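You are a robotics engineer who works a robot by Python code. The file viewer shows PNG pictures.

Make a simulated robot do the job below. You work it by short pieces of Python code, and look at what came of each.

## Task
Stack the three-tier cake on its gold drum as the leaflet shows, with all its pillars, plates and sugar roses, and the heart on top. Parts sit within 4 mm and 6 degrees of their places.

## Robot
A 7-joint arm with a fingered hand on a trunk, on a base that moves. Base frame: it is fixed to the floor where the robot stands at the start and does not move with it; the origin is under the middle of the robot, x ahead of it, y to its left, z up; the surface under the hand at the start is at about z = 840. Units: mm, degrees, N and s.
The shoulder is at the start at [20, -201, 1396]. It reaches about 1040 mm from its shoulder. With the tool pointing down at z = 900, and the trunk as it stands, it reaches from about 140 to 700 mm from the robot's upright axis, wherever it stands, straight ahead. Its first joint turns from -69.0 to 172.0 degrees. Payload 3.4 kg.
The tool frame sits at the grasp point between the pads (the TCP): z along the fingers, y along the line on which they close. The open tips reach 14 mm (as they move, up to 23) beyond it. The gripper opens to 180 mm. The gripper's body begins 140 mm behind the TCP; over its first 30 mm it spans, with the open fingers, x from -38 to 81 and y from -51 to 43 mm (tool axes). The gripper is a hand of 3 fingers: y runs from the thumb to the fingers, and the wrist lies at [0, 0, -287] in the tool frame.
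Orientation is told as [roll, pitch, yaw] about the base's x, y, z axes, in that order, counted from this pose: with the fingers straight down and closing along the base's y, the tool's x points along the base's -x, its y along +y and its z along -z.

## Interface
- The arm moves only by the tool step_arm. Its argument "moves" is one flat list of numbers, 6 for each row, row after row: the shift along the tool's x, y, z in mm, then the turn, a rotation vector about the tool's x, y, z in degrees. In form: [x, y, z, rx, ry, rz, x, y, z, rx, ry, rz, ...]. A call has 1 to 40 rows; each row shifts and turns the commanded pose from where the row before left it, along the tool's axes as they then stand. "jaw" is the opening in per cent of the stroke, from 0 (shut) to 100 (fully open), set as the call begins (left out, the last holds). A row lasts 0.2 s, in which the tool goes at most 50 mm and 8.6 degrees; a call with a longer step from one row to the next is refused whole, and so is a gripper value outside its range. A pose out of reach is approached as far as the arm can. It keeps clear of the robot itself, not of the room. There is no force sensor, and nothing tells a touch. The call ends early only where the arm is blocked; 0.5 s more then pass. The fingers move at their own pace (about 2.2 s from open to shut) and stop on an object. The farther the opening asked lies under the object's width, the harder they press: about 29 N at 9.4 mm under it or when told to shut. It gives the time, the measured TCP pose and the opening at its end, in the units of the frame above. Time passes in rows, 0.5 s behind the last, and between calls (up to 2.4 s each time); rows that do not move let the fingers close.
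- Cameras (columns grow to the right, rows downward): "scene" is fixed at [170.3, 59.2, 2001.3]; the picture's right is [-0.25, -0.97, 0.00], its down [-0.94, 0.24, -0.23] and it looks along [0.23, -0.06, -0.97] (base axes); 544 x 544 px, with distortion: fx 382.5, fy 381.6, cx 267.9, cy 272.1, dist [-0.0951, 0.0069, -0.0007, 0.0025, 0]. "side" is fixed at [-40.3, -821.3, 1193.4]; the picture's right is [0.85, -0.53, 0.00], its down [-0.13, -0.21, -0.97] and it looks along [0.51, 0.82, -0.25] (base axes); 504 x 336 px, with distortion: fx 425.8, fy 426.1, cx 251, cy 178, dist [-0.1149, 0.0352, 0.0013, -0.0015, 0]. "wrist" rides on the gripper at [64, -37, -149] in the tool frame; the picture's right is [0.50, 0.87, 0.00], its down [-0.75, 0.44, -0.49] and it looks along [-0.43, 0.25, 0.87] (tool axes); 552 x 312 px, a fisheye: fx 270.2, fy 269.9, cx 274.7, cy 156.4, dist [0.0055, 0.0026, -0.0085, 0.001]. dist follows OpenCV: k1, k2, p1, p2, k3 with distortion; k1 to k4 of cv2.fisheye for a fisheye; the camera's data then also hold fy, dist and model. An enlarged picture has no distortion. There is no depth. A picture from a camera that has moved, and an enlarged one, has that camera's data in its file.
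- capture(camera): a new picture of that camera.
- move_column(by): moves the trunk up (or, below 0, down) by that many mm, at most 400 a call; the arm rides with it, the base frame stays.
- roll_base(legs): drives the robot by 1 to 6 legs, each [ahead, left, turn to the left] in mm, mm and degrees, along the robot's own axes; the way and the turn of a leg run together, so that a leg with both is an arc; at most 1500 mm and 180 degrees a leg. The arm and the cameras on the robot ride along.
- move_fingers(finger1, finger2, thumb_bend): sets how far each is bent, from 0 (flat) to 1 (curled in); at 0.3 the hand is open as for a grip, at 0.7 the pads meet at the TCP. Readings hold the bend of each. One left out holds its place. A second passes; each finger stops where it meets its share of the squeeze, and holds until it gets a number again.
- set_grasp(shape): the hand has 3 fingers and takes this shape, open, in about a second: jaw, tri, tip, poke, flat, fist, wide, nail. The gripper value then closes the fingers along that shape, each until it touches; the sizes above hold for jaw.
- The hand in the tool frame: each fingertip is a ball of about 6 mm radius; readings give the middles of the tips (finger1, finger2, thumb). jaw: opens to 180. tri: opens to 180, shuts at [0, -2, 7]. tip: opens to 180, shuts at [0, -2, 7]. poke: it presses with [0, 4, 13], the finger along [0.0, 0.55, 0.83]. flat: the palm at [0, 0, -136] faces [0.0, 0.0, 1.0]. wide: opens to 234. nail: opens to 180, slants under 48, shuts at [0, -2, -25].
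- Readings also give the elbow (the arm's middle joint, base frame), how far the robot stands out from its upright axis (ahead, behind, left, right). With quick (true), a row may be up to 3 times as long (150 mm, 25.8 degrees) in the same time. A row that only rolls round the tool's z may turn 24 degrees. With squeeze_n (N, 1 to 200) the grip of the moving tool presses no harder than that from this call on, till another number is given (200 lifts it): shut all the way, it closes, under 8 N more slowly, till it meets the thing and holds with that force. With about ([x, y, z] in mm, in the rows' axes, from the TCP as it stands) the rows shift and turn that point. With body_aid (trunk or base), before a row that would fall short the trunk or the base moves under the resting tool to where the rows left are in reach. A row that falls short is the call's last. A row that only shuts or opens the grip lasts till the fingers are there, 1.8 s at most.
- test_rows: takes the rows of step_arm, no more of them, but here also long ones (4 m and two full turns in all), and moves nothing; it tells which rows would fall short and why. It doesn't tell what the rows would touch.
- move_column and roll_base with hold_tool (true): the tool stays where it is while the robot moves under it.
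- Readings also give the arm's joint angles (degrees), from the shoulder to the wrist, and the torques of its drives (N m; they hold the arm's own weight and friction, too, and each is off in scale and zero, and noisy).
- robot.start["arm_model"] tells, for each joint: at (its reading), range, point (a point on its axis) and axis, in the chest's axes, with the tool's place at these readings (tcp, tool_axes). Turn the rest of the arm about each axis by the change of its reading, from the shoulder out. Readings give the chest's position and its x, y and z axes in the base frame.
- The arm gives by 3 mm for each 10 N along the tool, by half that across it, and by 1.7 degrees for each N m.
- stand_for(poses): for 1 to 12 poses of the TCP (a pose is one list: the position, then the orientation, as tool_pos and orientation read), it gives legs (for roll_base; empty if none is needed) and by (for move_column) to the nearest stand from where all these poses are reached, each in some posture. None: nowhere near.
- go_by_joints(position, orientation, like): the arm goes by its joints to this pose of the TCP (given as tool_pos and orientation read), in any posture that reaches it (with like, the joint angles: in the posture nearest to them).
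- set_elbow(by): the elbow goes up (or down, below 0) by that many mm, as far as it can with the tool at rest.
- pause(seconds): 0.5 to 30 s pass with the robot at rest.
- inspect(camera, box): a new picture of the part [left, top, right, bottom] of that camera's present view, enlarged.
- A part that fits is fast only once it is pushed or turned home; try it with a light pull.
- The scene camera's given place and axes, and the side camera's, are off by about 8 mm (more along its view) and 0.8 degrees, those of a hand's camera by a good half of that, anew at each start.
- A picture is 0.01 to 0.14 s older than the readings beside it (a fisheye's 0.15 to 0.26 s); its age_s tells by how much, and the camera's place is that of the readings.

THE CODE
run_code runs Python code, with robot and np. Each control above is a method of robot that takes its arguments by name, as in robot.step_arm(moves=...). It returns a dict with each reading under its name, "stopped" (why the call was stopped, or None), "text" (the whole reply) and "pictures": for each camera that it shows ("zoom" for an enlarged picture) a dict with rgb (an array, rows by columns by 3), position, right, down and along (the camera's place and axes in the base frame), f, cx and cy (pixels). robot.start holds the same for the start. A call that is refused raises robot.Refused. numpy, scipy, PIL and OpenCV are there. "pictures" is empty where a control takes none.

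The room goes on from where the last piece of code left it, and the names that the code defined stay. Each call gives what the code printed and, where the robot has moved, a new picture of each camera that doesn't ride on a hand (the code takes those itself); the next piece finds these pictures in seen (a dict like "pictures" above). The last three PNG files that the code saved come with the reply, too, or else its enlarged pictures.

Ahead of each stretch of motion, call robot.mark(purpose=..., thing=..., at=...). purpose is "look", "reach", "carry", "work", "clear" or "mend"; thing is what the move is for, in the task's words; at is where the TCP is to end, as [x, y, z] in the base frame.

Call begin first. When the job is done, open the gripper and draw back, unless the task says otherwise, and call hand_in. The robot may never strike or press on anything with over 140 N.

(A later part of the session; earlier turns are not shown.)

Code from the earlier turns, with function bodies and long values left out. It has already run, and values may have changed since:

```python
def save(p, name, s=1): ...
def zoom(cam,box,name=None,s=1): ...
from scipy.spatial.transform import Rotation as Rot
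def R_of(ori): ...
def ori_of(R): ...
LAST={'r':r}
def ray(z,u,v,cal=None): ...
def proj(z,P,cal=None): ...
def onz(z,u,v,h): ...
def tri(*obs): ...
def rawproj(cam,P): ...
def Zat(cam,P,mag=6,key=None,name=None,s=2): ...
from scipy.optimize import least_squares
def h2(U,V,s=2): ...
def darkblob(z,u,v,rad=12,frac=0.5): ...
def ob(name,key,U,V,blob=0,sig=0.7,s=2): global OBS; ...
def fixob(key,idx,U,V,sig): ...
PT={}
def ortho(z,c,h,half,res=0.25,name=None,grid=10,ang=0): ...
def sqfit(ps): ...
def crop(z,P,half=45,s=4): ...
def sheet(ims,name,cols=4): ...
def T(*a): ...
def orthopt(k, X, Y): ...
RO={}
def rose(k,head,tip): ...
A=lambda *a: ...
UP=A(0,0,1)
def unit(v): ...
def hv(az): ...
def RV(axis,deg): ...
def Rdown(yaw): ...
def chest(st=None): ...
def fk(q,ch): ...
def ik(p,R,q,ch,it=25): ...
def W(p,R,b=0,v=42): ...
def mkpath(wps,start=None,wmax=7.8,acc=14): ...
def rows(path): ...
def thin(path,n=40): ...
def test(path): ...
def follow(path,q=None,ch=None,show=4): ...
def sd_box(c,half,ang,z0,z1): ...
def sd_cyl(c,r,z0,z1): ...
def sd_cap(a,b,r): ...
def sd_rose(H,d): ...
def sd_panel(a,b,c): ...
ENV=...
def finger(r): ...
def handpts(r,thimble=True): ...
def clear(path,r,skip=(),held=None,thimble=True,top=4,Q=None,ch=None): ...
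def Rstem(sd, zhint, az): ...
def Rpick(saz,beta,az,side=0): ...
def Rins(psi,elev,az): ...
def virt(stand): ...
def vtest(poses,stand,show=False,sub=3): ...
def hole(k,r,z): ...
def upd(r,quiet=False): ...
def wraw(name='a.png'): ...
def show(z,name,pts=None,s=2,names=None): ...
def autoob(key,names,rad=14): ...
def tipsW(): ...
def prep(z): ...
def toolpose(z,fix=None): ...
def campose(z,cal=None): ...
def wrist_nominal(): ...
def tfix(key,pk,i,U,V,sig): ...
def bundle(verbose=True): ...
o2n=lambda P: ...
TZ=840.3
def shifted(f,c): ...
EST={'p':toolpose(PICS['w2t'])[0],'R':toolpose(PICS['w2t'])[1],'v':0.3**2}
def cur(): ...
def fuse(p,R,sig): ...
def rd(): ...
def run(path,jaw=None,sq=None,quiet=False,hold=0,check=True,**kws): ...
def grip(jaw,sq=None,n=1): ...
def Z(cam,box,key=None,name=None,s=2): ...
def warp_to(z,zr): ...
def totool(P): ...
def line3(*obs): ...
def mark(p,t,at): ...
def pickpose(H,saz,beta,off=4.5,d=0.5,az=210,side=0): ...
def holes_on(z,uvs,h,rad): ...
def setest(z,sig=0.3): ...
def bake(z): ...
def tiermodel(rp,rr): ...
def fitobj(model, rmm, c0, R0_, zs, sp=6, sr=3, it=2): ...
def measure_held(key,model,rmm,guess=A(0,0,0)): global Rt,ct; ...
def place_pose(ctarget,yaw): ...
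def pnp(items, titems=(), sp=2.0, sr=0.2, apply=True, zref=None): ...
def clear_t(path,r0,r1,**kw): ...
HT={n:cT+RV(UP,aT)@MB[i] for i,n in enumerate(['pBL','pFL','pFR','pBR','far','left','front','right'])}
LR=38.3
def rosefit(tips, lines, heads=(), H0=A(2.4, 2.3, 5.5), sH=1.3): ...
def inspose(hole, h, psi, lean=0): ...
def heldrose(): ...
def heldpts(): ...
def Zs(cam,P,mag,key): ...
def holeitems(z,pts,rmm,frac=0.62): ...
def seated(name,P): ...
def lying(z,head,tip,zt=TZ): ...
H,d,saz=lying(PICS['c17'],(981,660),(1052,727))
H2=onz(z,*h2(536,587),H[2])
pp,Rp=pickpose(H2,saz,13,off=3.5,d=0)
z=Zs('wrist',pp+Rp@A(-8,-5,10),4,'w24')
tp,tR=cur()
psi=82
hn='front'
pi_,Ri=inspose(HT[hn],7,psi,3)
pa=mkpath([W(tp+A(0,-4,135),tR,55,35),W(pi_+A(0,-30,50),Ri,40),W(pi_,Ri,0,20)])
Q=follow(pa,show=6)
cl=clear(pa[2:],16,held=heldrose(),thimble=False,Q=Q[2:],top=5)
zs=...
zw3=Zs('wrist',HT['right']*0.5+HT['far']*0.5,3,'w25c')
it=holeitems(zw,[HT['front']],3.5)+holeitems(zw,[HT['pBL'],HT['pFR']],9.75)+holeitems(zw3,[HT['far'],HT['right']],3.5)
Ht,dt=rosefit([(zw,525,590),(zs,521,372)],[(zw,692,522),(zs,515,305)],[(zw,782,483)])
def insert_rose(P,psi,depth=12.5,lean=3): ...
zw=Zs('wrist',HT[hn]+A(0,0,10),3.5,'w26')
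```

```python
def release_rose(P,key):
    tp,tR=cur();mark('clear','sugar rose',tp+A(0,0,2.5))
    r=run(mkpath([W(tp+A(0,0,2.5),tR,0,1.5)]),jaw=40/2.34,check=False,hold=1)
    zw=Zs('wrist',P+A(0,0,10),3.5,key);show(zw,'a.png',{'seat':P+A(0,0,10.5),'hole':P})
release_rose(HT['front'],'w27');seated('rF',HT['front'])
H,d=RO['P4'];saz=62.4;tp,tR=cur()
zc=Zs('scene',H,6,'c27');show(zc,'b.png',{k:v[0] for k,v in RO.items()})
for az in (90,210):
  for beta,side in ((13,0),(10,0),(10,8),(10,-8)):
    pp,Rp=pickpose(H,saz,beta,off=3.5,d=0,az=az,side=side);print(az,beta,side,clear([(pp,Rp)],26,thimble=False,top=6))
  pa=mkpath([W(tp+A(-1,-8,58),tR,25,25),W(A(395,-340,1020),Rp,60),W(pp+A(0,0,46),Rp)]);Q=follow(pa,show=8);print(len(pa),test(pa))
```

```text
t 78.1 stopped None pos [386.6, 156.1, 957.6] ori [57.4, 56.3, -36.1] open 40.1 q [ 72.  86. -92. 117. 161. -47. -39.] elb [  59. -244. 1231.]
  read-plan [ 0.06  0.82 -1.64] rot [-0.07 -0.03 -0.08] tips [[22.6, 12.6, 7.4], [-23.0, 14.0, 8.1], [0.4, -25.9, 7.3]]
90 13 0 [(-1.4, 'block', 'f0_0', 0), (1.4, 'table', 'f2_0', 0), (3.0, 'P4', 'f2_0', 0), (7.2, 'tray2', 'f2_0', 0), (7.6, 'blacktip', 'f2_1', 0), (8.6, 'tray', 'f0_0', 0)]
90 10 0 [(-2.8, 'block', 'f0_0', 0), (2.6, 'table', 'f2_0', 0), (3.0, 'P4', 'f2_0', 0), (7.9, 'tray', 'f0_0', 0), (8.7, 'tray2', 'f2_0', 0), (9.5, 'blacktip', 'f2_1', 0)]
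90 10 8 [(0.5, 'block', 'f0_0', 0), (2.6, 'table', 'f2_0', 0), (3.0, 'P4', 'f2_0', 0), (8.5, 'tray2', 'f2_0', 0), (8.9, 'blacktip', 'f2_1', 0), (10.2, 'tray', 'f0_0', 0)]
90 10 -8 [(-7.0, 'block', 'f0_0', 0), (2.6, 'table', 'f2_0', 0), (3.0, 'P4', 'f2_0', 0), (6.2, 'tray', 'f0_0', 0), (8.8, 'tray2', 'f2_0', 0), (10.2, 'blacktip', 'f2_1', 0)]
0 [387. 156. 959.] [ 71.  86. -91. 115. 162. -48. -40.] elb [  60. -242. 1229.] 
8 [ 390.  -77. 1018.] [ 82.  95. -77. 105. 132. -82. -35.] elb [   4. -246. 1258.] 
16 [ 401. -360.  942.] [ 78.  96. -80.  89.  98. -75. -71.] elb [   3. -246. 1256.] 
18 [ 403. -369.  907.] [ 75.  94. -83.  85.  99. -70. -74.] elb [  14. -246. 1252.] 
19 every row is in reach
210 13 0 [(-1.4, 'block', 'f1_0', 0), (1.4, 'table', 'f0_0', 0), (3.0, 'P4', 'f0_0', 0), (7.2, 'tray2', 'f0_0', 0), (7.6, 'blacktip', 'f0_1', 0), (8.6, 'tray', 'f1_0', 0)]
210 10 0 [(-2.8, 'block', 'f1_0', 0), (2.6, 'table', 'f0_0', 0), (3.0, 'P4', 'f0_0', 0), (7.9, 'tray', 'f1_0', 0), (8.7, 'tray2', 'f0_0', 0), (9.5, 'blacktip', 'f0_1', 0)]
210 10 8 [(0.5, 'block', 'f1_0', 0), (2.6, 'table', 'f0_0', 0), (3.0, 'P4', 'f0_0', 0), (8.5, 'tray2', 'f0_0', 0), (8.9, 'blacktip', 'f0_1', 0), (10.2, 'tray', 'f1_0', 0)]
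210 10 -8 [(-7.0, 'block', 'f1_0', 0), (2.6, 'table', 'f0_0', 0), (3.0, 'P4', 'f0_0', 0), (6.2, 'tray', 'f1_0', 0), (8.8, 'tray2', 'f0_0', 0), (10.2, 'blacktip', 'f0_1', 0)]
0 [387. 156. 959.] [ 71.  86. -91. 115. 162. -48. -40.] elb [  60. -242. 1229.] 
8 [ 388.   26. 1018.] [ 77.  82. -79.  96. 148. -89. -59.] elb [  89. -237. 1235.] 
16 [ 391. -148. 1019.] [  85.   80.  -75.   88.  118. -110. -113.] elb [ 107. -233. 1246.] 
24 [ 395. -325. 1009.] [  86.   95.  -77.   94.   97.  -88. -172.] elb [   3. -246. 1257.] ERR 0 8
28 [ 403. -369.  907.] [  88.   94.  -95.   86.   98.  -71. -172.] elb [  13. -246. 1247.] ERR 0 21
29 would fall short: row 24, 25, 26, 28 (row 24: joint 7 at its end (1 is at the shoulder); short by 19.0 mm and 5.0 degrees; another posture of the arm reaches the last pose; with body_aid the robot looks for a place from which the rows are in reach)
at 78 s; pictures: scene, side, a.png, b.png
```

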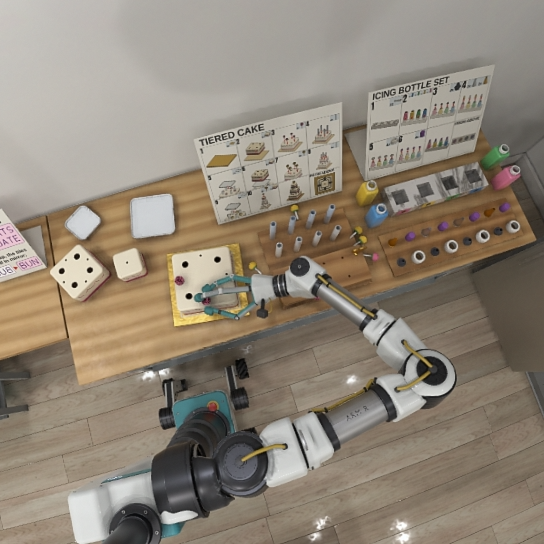

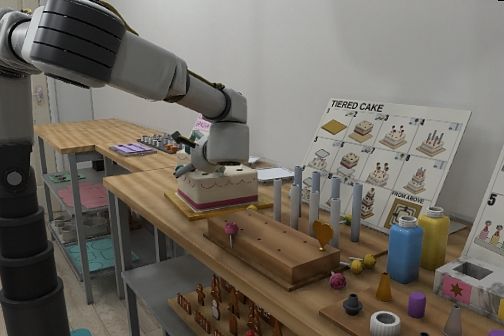

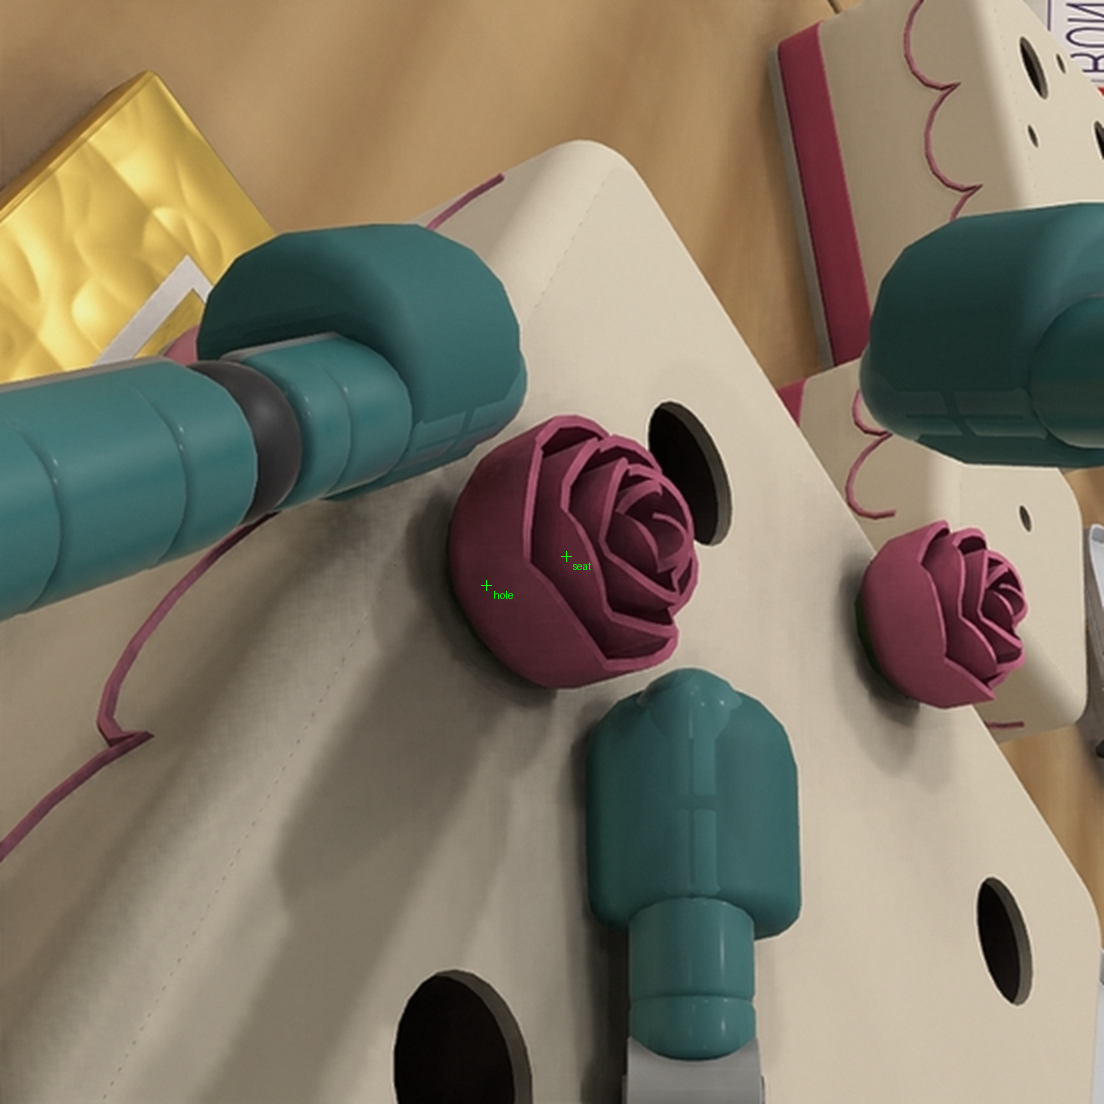

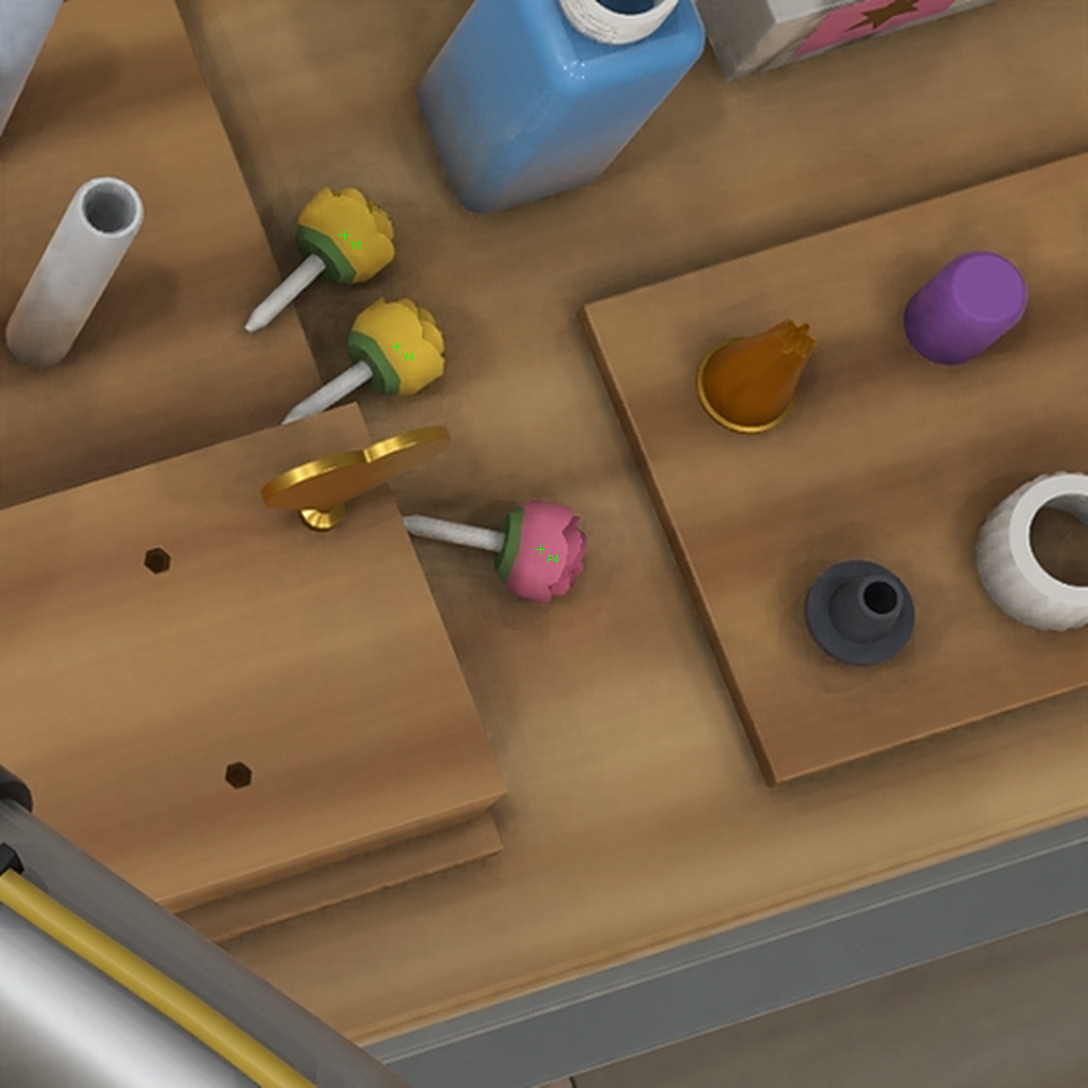

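```python
bt=onz(zc,*h2(860,612),848);print('black tip',bt);ENV['blacktip']=sd_cyl(bt,13,TZ,872)
print('block right edge',onz(zc,*h2(506,792),880),onz(zc,*h2(358,403),880))
def search(H,saz,name,az,rs=(24.5,),betas=(8,12,16),sides=range(-20,21,5),yaws=range(-20,21,5),top=6):
    out=[]
    for b in betas:
        for sd in sides:
            for yw in yaws:
                for r_ in rs:
                    pp,Rp=pickpose(H,saz+yw,b,off=2.8,d=0,az=az,side=sd)
                    cl=clear([(pp,Rp)],r_,thimble=False,top=8,skip=(name,));cl2=clear([(pp,Rp)],16,thimble=False,top=8,skip=(name,))
                    tb=[c[0] for c in cl if c[1]=='table'][0];o=[c for c in sorted(cl+cl2) if c[1]!='table']
                    if tb>0.5: out.append((round(min(o[0][0],7)-0.06*abs(yw)-0.03*abs(sd)+0.05*b,2),b,sd,yw,tb,o[:3]))
    for o in sorted(out,reverse=True)[:top]: print(o)
search(H,saz,'P4',90)
```

```text
black tip [ 365.44 -450.64  848.  ]
block right edge [ 338.59 -332.03  880.  ] [ 447.83 -328.3   880.  ]
(7.0, 12, 20, 0, 2.2, [(7.3, 'tray2', 'f2_0', 0), (7.7, 'block', 'f0_0', 0), (8.8, 'blue', 'f1_2', 0)])
(6.75, 12, 15, 5, 2.1, [(6.9, 'tray2', 'f2_0', 0), (7.2, 'block', 'f0_0', 0), (9.7, 'Y4', 'f1_0', 0)])
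(6.6, 16, 20, -10, 0.9, [(7.4, 'tray2', 'f2_0', 0), (7.6, 'blacktip', 'f2_1', 0), (8.0, 'block', 'f0_0', 0)])
(6.6, 12, 20, -5, 2.2, [(6.9, 'block', 'f0_0', 0), (8.1, 'tray2', 'f2_0', 0), (11.3, 'blacktip', 'f2_1', 0)])
(6.5, 16, 20, -5, 0.9, [(6.6, 'tray2', 'f2_0', 0), (7.4, 'blacktip', 'f2_1', 0), (8.7, 'block', 'f0_0', 0)])
(6.45, 16, 15, -5, 0.7, [(6.4, 'block', 'f0_0', 0), (6.7, 'tray2', 'f2_0', 0), (8.0, 'blacktip', 'f2_1', 0)])
at 78 s; pictures: none, as the robot has not moved
```

```python
pp,Rp=pickpose(H,saz,12.5,off=3.2,d=0,az=90,side=17);print(clear([(pp,Rp)],26,thimble=False,top=7))
Ht,dt=A(0,-2.8,5.5),A(0,np.cos(np.radians(12)),np.sin(np.radians(12)))
tp,tR=cur()
pre=pp+unit(-Rp[:,2]+UP*0.5)*50
pa=mkpath([W(tp+A(-1,-8,58),tR,25,25),W(A(385,-370,1010),Rp,70),W(pre,Rp)]);Q=follow(pa,show=0)
print(clear(pa[2:],26,thimble=False,Q=Q[2:],top=6));print(clear(mkpath([W(pp,Rp,0,5)],start=(pre,Rp)),26,thimble=False,top=6))
for hn,psi in (('right',72),('far',62)):
    pi_,Ri=inspose(HT[hn],7,psi,3)
    pb=mkpath([W(pp,Rp),W(pp+A(-15,-15,150),Rp,55,35),W(pi_+A(-10,-30,60),Ri,40),W(pi_,Ri,0,20)],start=(pre,Rp));Q2=follow(pb,Q[-1],show=12)
    print(hn,test(pa+pb[1:]),clear(pb[10:],16,held=heldrose(),thimble=False,Q=Q2[10:],top=4),clear([inspose(HT[hn],-12,psi,3)],16,thimble=False))
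```

```text
[(1.7, 'table', 'f2_0', 0), (3.3, 'P4', 'f2_0', 0), (5.7, 'block', 'f0_0', 0), (6.7, 'tray2', 'f2_0', 0), (10.9, 'Y4', 'f1_0', 0), (10.9, 'blue', 'f1_2', 0), (11.3, 'blacktip', 'f2_1', 0)]
[(13.4, 'blue', 'f1_1', 17), (23.5, 'rF', 'f1_0', 0), (26.2, 'heart', 'f0_0', 17), (34.0, 'P4', 'f2_0', 17), (35.8, 'nozzle', 'f2_0', 17), (36.2, 'block', 'f0_0', 17)]
[(1.7, 'table', 'f2_0', 11), (3.3, 'P4', 'f2_0', 11), (5.7, 'block', 'f0_0', 11), (6.7, 'tray2', 'f2_0', 11), (8.0, 'blue', 'f1_2', 4), (10.9, 'Y4', 'f1_0', 11)]
0 [ 411. -382.  909.] [  80.   59.  -71.   22.   89. -106.  -97.] elb [ 229. -175. 1214.] ERR 17 1
12 [ 404. -257. 1018.] [  93.   46.  -69.    3.   87. -115.  -55.] elb [ 297. -116. 1266.] ERR 84 19
24 [ 431.   -7. 1033.] [  -8.  -23. -111.    2.  164. -115.  -96.] elb [-64. 318. 914.] ERR 921 102
30 [447.  82. 976.] [ -66.  -23. -144.    2.   89. -115. -172.] elb [-323.  308. 1143.] ERR 1106 161
right would fall short: row 16, 22, 23, 24, 25, 26, 27, 28, 29, 30, 31, 32, 33, 34, 35, 36, 37 (row 16: the arm is stretched; short by 26.0 mm and 0.0 degrees; another posture of the arm reaches the last pose; with body_aid the robot looks for a place from which the rows are in reach) [(-82.8, 'table', 'forearm', 12), (-67.4, 'top', 'forearm', 11), (-22.8, 'mid', 'forearm', 11), (6.5, 'big', 'held', 20)] [(2.5, 'big', 'f1_1', 0), (45.6, 'W0', 'f0_2', 0), (63.6, 'rF', 'f1_0', 0), (66.1, 'P3', 'wrist', 0)]
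0 [ 411. -382.  909.] [  80.   59.  -71.   22.   89. -106.  -97.] elb [ 229. -175. 1214.] ERR 17 1
12 [ 424. -246. 1018.] [  82.   59.  -54.   35.   97. -115.  -32.] elb [ 226. -178. 1231.] ERR 87 21
24 [ 489.   26. 1032.] [  73.  -23.  -90.    2.  164. -115.  -48.] elb [ 332.  319. 1139.] ERR 582 121
31 [520. 143. 976.] [  76.  -23. -134.    2.  119. -115. -172.] elb [ 333.  311. 1132.] ERR 175 119
far would fall short: row 14, 15, 16, 17, 22, 23, 24, 25, 26, 27, 28, 29, 30, 31, 32, 33, 34, 35 (row 14: the arm is stretched; short by 5.0 mm and 0.0 degrees; another posture of the arm reaches the last pose; with body_aid the robot looks for a place from which the rows are in reach) [(-74.3, 'table', 'forearm', 16), (-64.0, 'top', 'forearm', 15), (-47.5, 'mid', 'forearm', 16), (6.5, 'big', 'held', 21)] [(1.9, 'big', 'f1_1', 0), (44.7, 'W0', 'palm', 0), (56.7, 'rF', 'f1_2', 0), (60.7, 'rL', 'f1_0', 0)]
at 78 s; pictures: scene, side
```

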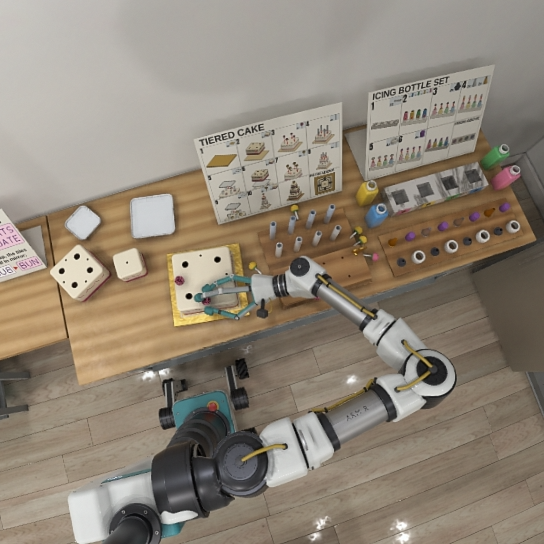

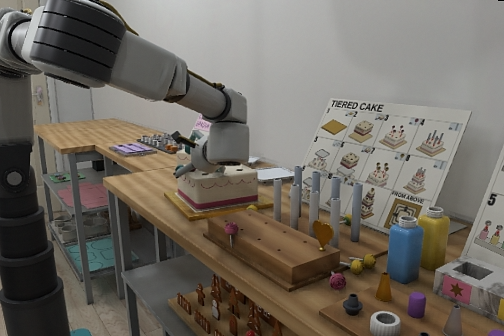

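```python
def vpath(path,stand):
    f=virt(stand);return [f(p,R) for p,R in path]
def vch(stand):
    x0,y0,h0=LAST['r']['robot x, y, heading'];x,y,h,dz=stand;c,C=chest();Rm=RV(UP,h-h0);return Rm@(c-A(x0,y0,0))+A(x,y,dz),Rm@C
for y in (260,230):
    st=(-22,y,0.1,0);dy=A(0,y-344.1,0)
    s0=(tp+A(-1,-8,58)+dy,tR)
    pa=mkpath([W(A(385,-360,1005),Rp,70),W(pre,Rp)],start=s0);Q=follow(pa,ch=vch(st),show=20)
    for hn,psi in (('right',76),('far',66)):
        pi_,Ri=inspose(HT[hn],7,psi,3)
        pb=mkpath([W(pp,Rp),W(pp+A(-15,-10,140),Rp,55,35),W(pi_+A(-10,-30,60),Ri,40),W(pi_,Ri,0,20),W(pi_-UP*20,Ri)],start=(pre,Rp));Q2=follow(pb,Q[-1],ch=vch(st),show=12)
        print(y,hn,test([cur()]+vpath(pa+pb[1:],st))[:200],clear(pb[8:-3],16,held=heldrose(),skip=('P4',),thimble=False,Q=Q2[8:-3],ch=vch(st),top=4),clear([inspose(HT[hn],-12,psi,3)],16,thimble=False))
```

```text
0 [ 386.   64. 1017.] [ 76.  92. -88. 119. 161. -52. -31.] elb [  32. -324. 1245.] 
15 [ 411. -382.  909.] [ 80.  76. -83.  63. 106. -98. -73.] elb [ 133. -304. 1229.] 
0 [ 411. -382.  909.] [ 81.  76. -84.  63. 106. -98. -73.] elb [ 133. -304. 1229.] 
12 [ 406. -242. 1012.] [  99.   70. -100.   62.  132. -115.  -16.] elb [ 173. -288. 1264.] 
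24 [ 433.   12. 1033.] [ 76.  86. -85. 103. 164. -65.  75.] elb [  66. -320. 1237.] 
30 [448.  82. 956.] [ 56.  82. -75. 110. 164. -44.  81.] elb [  87. -314. 1205.] 
260 right every row is in reach [(34.7, 'big', 'held', 19), (52.0, 'heart', 'f1_0', 0), (58.5, 'W0', 'held', 11), (60.5, 'W3', 'f1_2', 7)] [(3.9, 'big', 'f1_1', 0), (39.3, 'W0', 'palm', 0), (58.5, 'W1', 'palm', 0), (64.2, 'rF', 'f1_0', 0)]
0 [ 411. -382.  909.] [ 81.  76. -84.  63. 106. -98. -73.] elb [ 133. -304. 1229.] 
12 [ 427. -230. 1011.] [  94.   68.  -94.   60.  132. -115.  -16.] elb [ 185. -283. 1255.] 
24 [ 494.   46. 1031.] [ 77.  80. -85. 102. 164. -55.  73.] elb [ 104. -312. 1227.] 
31 [520. 142. 956.] [ 58.  73. -75. 114. 154. -24.  94.] elb [ 131. -298. 1178.] 
260 far every row is in reach [(34.7, 'big', 'held', 20), (41.4, 'W1', 'f1_1', 9), (41.7, 'W2', 'f1_1', 7), (43.1, 'W0', 'f1_1', 12)] [(1.9, 'big', 'f1_1', 0), (35.3, 'W0', 'palm', 0), (46.9, 'W1', 'wrist', 0), (62.2, 'rL', 'f1_0', 0)]
0 [ 386.   34. 1017.] [ 76.  92. -88. 119. 161. -52. -31.] elb [  32. -354. 1245.] 
14 [ 411. -382.  909.] [ 80.  79. -83.  72. 107. -96. -67.] elb [ 117. -339. 1231.] 
0 [ 411. -382.  909.] [ 80.  79. -83.  72. 107. -96. -67.] elb [ 117. -339. 1231.] 
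12 [ 406. -242. 1012.] [  91.   72.  -87.   70.  130. -114.   -9.] elb [ 159. -325. 1248.] 
24 [ 433.   12. 1033.] [ 78.  85. -87. 107. 164. -60.  76.] elb [  72. -349. 1236.] 
30 [448.  82. 956.] [ 63.  80. -82. 113. 164. -39.  81.] elb [ 100. -341. 1205.] 
230 right every row is in reach [(34.7, 'big', 'held', 19), (52.0, 'heart', 'f1_0', 0), (58.5, 'W0', 'held', 11), (60.5, 'W3', 'f1_2', 7)] [(3.9, 'big', 'f1_1', 0), (39.3, 'W0', 'palm', 0), (58.5, 'W1', 'palm', 0), (64.2, 'rF', 'f1_0', 0)]
0 [ 411. -382.  909.] [ 80.  79. -83.  72. 107. -96. -67.] elb [ 117. -339. 1231.] 
12 [ 427. -230. 1011.] [  90.   70.  -87.   68.  132. -112.  -10.] elb [ 171. -319. 1246.] 
24 [ 494.   46. 1031.] [ 74.  79. -81. 106. 162. -50.  76.] elb [ 110. -340. 1222.] 
31 [520. 142. 956.] [ 57.  71. -75. 117. 147. -19. 101.] elb [ 142. -322. 1169.] 
230 far every row is in reach [(34.7, 'big', 'held', 20), (41.4, 'W1', 'f1_1', 9), (41.7, 'W2', 'f1_1', 7), (43.1, 'W0', 'f1_1', 12)] [(1.9, 'big', 'f1_1', 0), (35.3, 'W0', 'palm', 0), (46.9, 'W1', 'wrist', 0), (62.2, 'rL', 'f1_0', 0)]
at 78 s; pictures: scene, side
```

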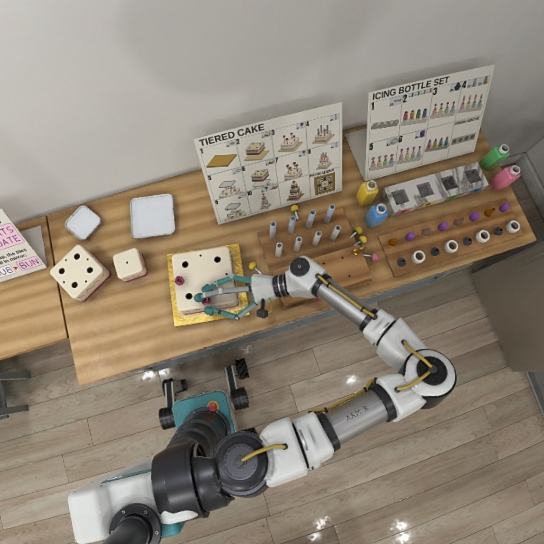

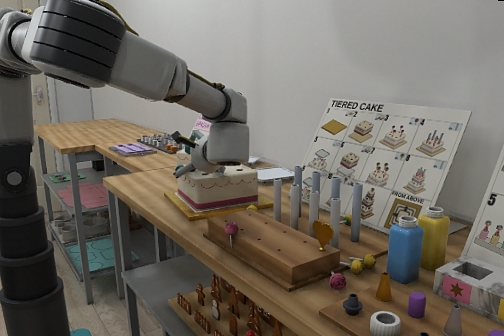

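```python
def roll(legs,**kw):
    r=upd(robot.roll_base(legs=legs,**kw));print('base',r['robot x, y, heading']);EST['p'],EST['R']=rd();EST['v']=1.0;EST['fresh']=True;return r
def column(by,**kw):
    r=upd(robot.move_column(by=by,**kw));EST['p'],EST['R']=rd();EST['v']=1.0;EST['fresh']=True;return r
tp,tR=cur();mark('clear','pink sugar rose',tp+A(-1,-8,55))
run(mkpath([W(tp+A(-1,-8,55),tR,0,25)]),quiet=True)
mark('reach','pink sugar rose right of the rack',pp)
roll([[0,-105,0]])
pa=mkpath([W(A(385,-360,1005),Rp,70),W(pre,Rp)]);Q=follow(pa,show=0);cl=clear(pa,26,thimble=False,Q=Q,top=5);print(cl)
if cl[0][0]>8:
    r=run(pa)
    z=Zs('wrist',H,2.2,'w28');show(z,'a.png',{**PT,'H':H,'tip':H+38.4*d,'Y4':RO['Y4'][0]})
    zs=Zs('side',H+A(0,0,40),3,'s28');show(zs,'b.png',tipsW())
```

```text
t 81.2 stopped None pos [387.1, 42.8, 1012.1] ori [57.3, 56.3, -36.1] open 38.5 q [ 75.  90. -87. 120. 160. -50. -30.] elb [  37. -349. 1243.]
base [-24.7, 234.9, 0.1]
[(13.4, 'blue', 'f1_1', 14), (26.2, 'heart', 'f0_0', 14), (34.0, 'P4', 'f2_0', 14), (35.8, 'nozzle', 'f2_0', 14), (36.2, 'block', 'f0_0', 14)]
t 85.1 stopped None pos [410.6, -381.5, 909.8] ori [12.4, 17.0, -27.8] open 38.5 q [ 78.  79. -80.  74. 106. -96. -66.] elb [ 108. -337. 1232.]
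  read-plan [-0.33  0.88  0.67] rot [-0.08  0.04 -0.17] tips [[23.1, 12.6, 7.6], [-23.0, 14.0, 8.1], [-0.2, -26.0, 8.0]]
at 85 s; pictures: scene, side, a.png, b.png
```

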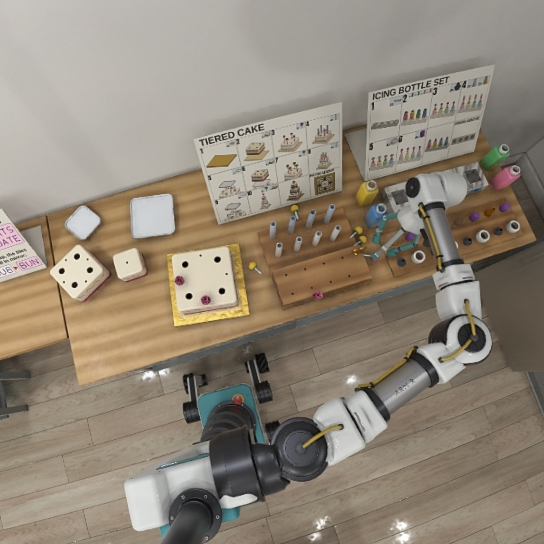

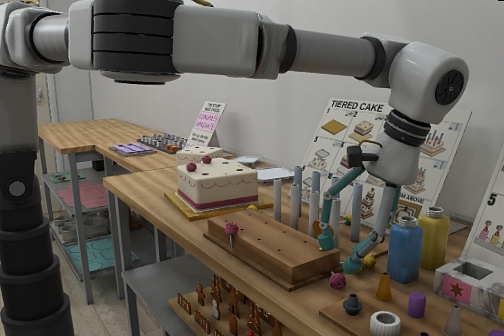

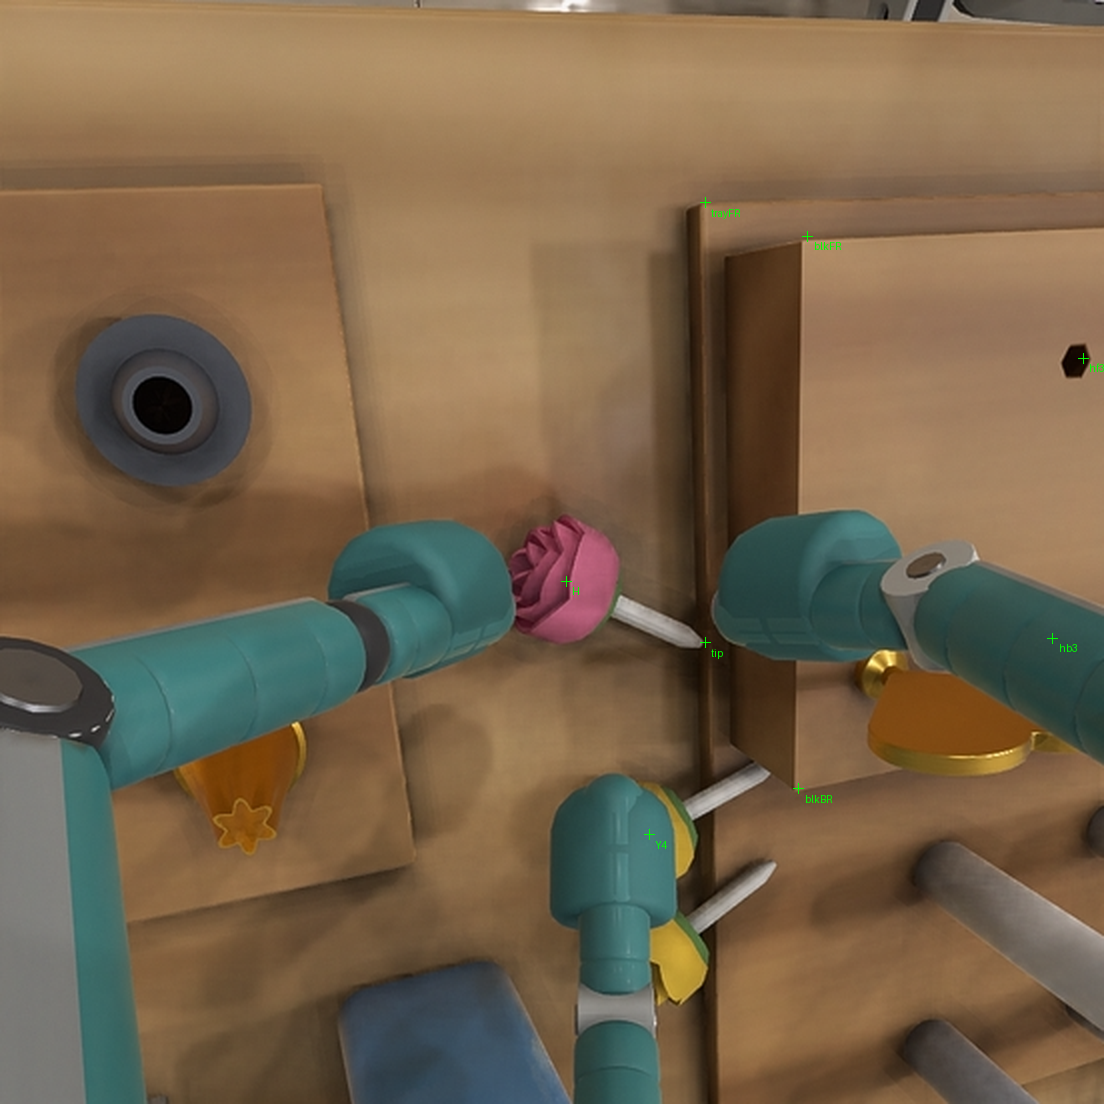

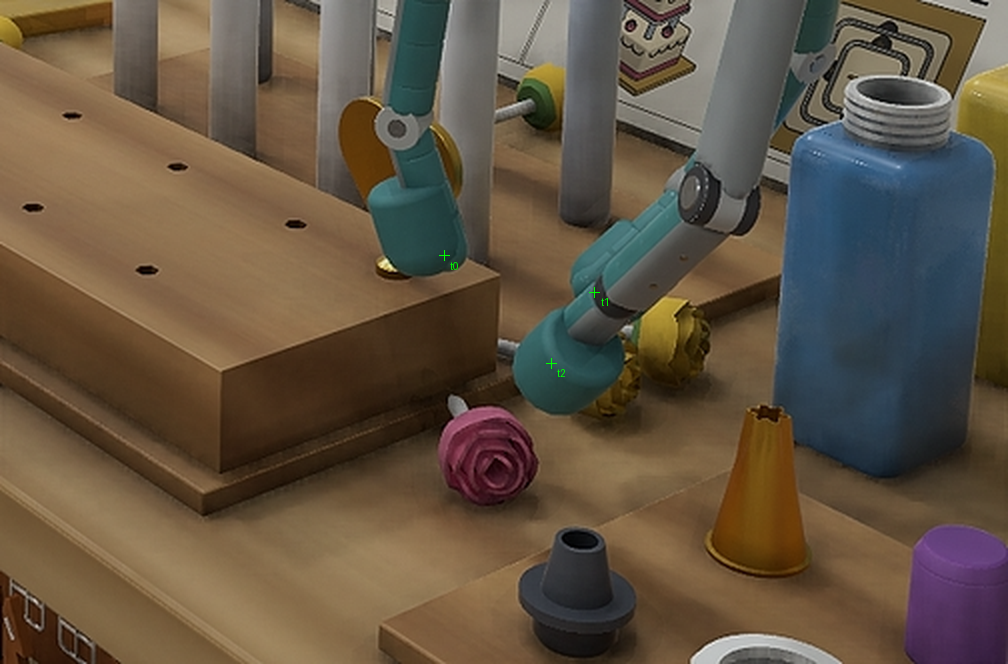

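```python
pnp(holeitems(z,[PT['hf3']],3.5)+[(z,PT['blkFR'],*h2(802,240)),(z,PT['blkBR'],*h2(797,790)),(z,PT['trayFR'],*h2(701,204))])
bt,e=T(('w28',162,405),('s28',581,540));print(bt,e);ENV['blacktip']=sd_cyl(bt,7.5,TZ,bt[2]);ENV['blackfl']=sd_cyl(bt,14,TZ,bt[2]-14)
H2,e=T(('w28',562,580),('s28',488,455));print(H2,e,H)
H2=onz(z,*h2(562,580),TZ+13)
pp,Rp=pickpose(H2,saz,12.5,off=3.2,d=0,az=90,side=17)
pa=mkpath([W(pp+unit(-Rp[:,2]+UP*0.5)*16,Rp,8,20),W(pp,Rp,0,8)]);cl=clear(pa,26,thimble=False,top=7);print(cl)
if min(c[0] for c in cl if c[1] not in('table','P4'))>3.5:
    r=run(pa);r=grip(0,8)
    z=Zs('wrist',pp+Rp@A(0,10,10),4,'w29');show(z,'a.png',tipsW())
    zs=Zs('side',H2+A(0,0,10),6,'s29');show(zs,'b.png',tipsW())
```

```text
pnp fix [-0.54  0.58  0.34 -0.    0.01 -0.17] res px [0.5 0.4 0.6] pose [ 410.13 -381.15  908.17]
[ 363.2  -445.42  875.02] [0.4 0.4]
[ 402.42 -372.32  853.35] [0.4 0.4] [ 403.02 -371.72  853.15]
[(1.9, 'table', 'f2_0', 4), (4.0, 'P4', 'f2_0', 4), (6.0, 'block', 'f0_0', 4), (6.7, 'tray2', 'f2_0', 4), (8.7, 'blue', 'f1_2', 1), (11.6, 'Y4', 'f1_0', 4), (11.8, 'blackfl', 'f2_1', 4)]
t 86.3 stopped None pos [405.1, -372.1, 862.0] ori [12.5, 17.0, -27.3] open 38.5 q [ 73.  79. -82.  74. 107. -90. -67.] elb [ 108. -335. 1220.]
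  read-plan [ 0.21 -0.42  1.22] rot [-0.   0.   0.3] tips [[23.1, 12.6, 7.6], [-23.0, 14.0, 8.1], [-0.2, -26.0, 8.0]]
grip: t 87.8 open 20.8 tips [[15.3, 9.7, 6.6], [-14.5, 8.5, 7.6], [-0.4, -14.8, 6.5]] pos [405.3, -372.2, 862.0] None
at 88 s; pictures: scene, side, a.png, b.png
```

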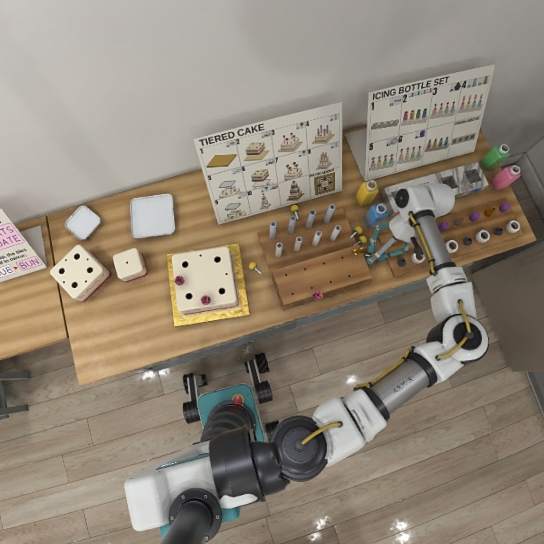

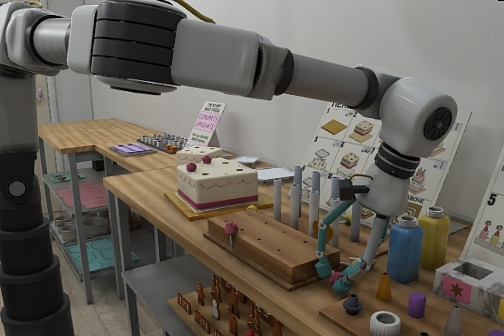

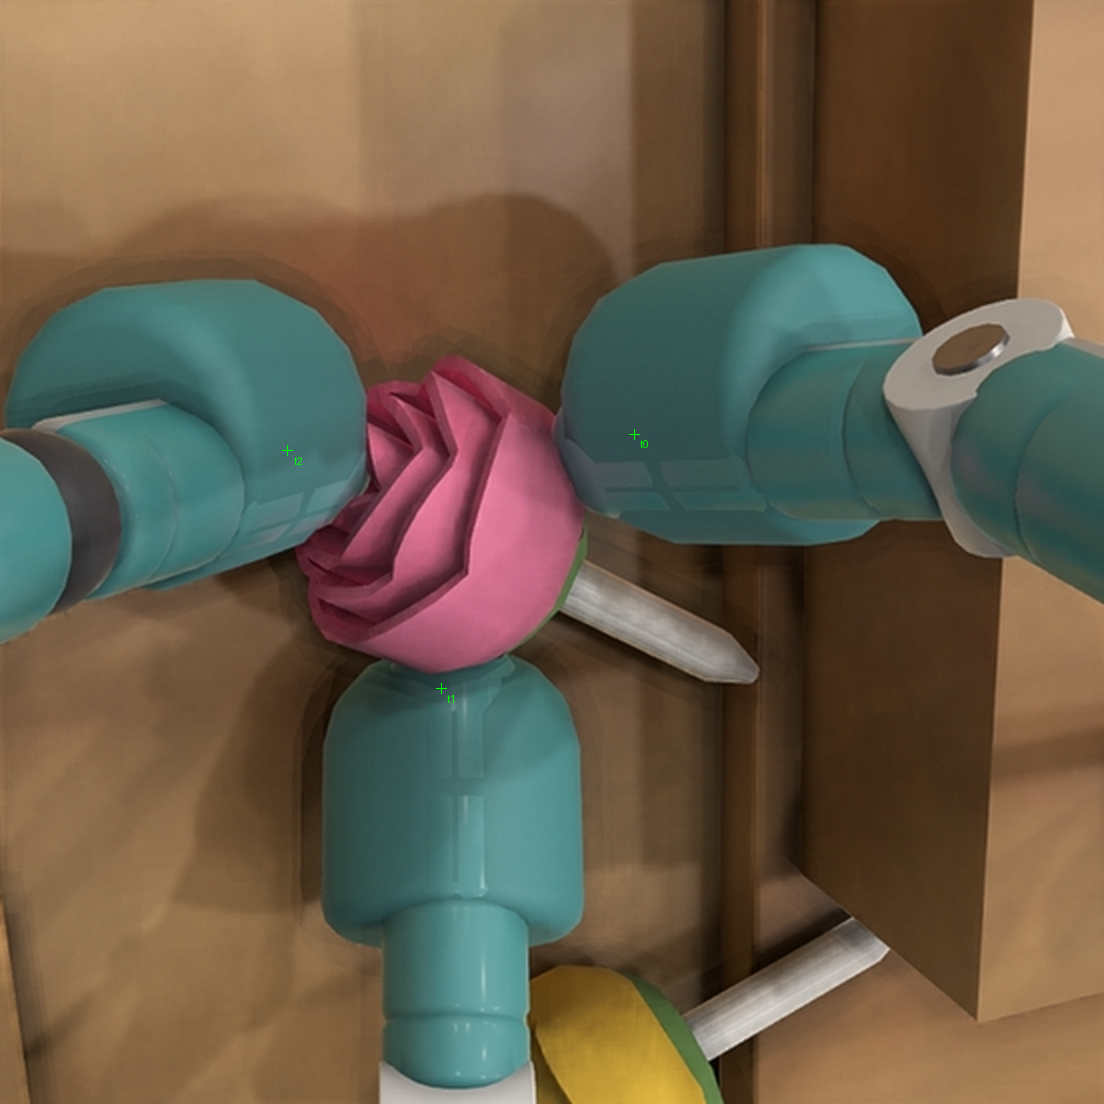

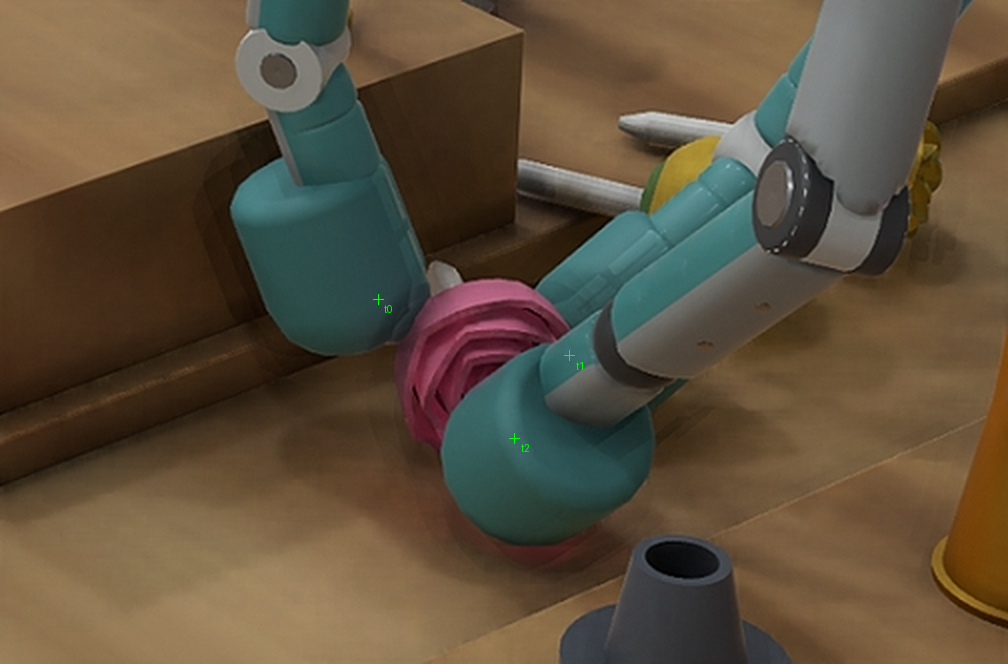

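```python
def rosefit(tips,lines,heads=(),az=210,sH=1.3):
    H0=-hv(az)*3+A(0,0,5.5)
    def W_(z,P):
        tp,tR=toolpose(z) if z['cam']=='wrist' else z['pose'];return tp+tR@P
    def dirn(a,p): return hv(a)*np.cos(np.radians(p))+UP*np.sin(np.radians(p))
    def res(x):
        H=x[:3];d=dirn(x[3],x[4]);o=[]
        for z,U,V in tips: o+=list((proj(z,W_(z,H+LR*d))-h2(U,V))/(1.0 if z['cam']=='wrist' else 1.5))
        for z,U,V in heads: o+=list((proj(z,W_(z,H))-h2(U,V))/4)
        for z,U,V in lines:
            a=proj(z,W_(z,H));b=proj(z,W_(z,H+LR*d));t=unit(b-a);q=np.array(h2(U,V))-a;o.append((q[0]*t[1]-q[1]*t[0])/(0.7 if z['cam']=='wrist' else 1.2))
        return np.r_[o,(H-H0)/sH]
    s=least_squares(res,np.r_[H0,az,10]);x=s.x;d=dirn(x[3],x[4])
    print('head',x[:3],'az %.1f pitch %.1f'%(x[3],x[4]),'tip',x[:3]+LR*d,'res',np.round(s.fun,1));return x[:3],d
Ht,dt=rosefit([(z,756,673)],[(z,575,587)],[(z,442,520)],az=90)
ENV.pop('P4');tp,tR=cur();psi=76;hn='right'
pi_,Ri=inspose(HT[hn],7,psi,3)
pa=mkpath([W(tp+A(-4,-9,45),tR,20,20),W(tp+A(-22,-10,140),tR,55,35),W(pi_+A(-10,-30,60),Ri,40),W(pi_,Ri,0,20)]);Q=follow(pa,show=0)
cl=clear(pa[2:],16,held=heldrose(),thimble=False,Q=Q[2:],top=6);print(len(pa),cl,clear([inspose(HT[hn],-12,psi,3)],16,thimble=False))
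if cl[0][0]>4:
    mark('carry','pink sugar rose',inspose(HT[hn],-12,psi,3)[0]);r=run(pa)
    zw=Zs('wrist',HT[hn]+A(0,0,15),3,'w30');show(zw,'a.png',{**heldpts(),**HT})
    zs=Zs('side',HT[hn]+A(0,0,15),6,'s30');show(zs,'b.png',{**heldpts(),**HT})
    p=wraw('c.png')
```

```text
head [ 0.68 -1.11  5.28] az 94.3 pitch 15.1 tip [-2.11 35.76 15.27] res [-0.   0.  -0.9  0.  -0.1  0.5  1.5 -0.2]
29 [(6.5, 'big', 'held', 26), (9.8, 'heart', 'held', 0), (15.3, 'block', 'held', 0), (20.1, 'blue', 'f1_2', 0), (31.1, 'blacktip', 'f2_1', 0), (35.7, 'table', 'held', 0)] [(5.0, 'big', 'f1_1', 0), (45.7, 'W0', 'f0_2', 0), (64.4, 'rF', 'f1_0', 0), (66.8, 'W1', 'palm', 0)]
t 94.1 stopped None pos [447.0, 82.3, 980.2] ori [-72.1, 4.2, 167.6] open 20.7 q [ 76.  82. -91. 118. 158. -37.  86.] elb [  92. -339. 1225.]
  read-plan [-0.16 -0.67  2.42] rot [ 0.23 -0.14  0.27] tips [[13.6, 8.9, 6.7], [-14.5, 8.5, 7.6], [-0.4, -14.8, 6.5]]
mount [  63.97  -36.62 -148.4 ]
at 94 s; pictures: scene, side, a.png, b.png, c.png
```

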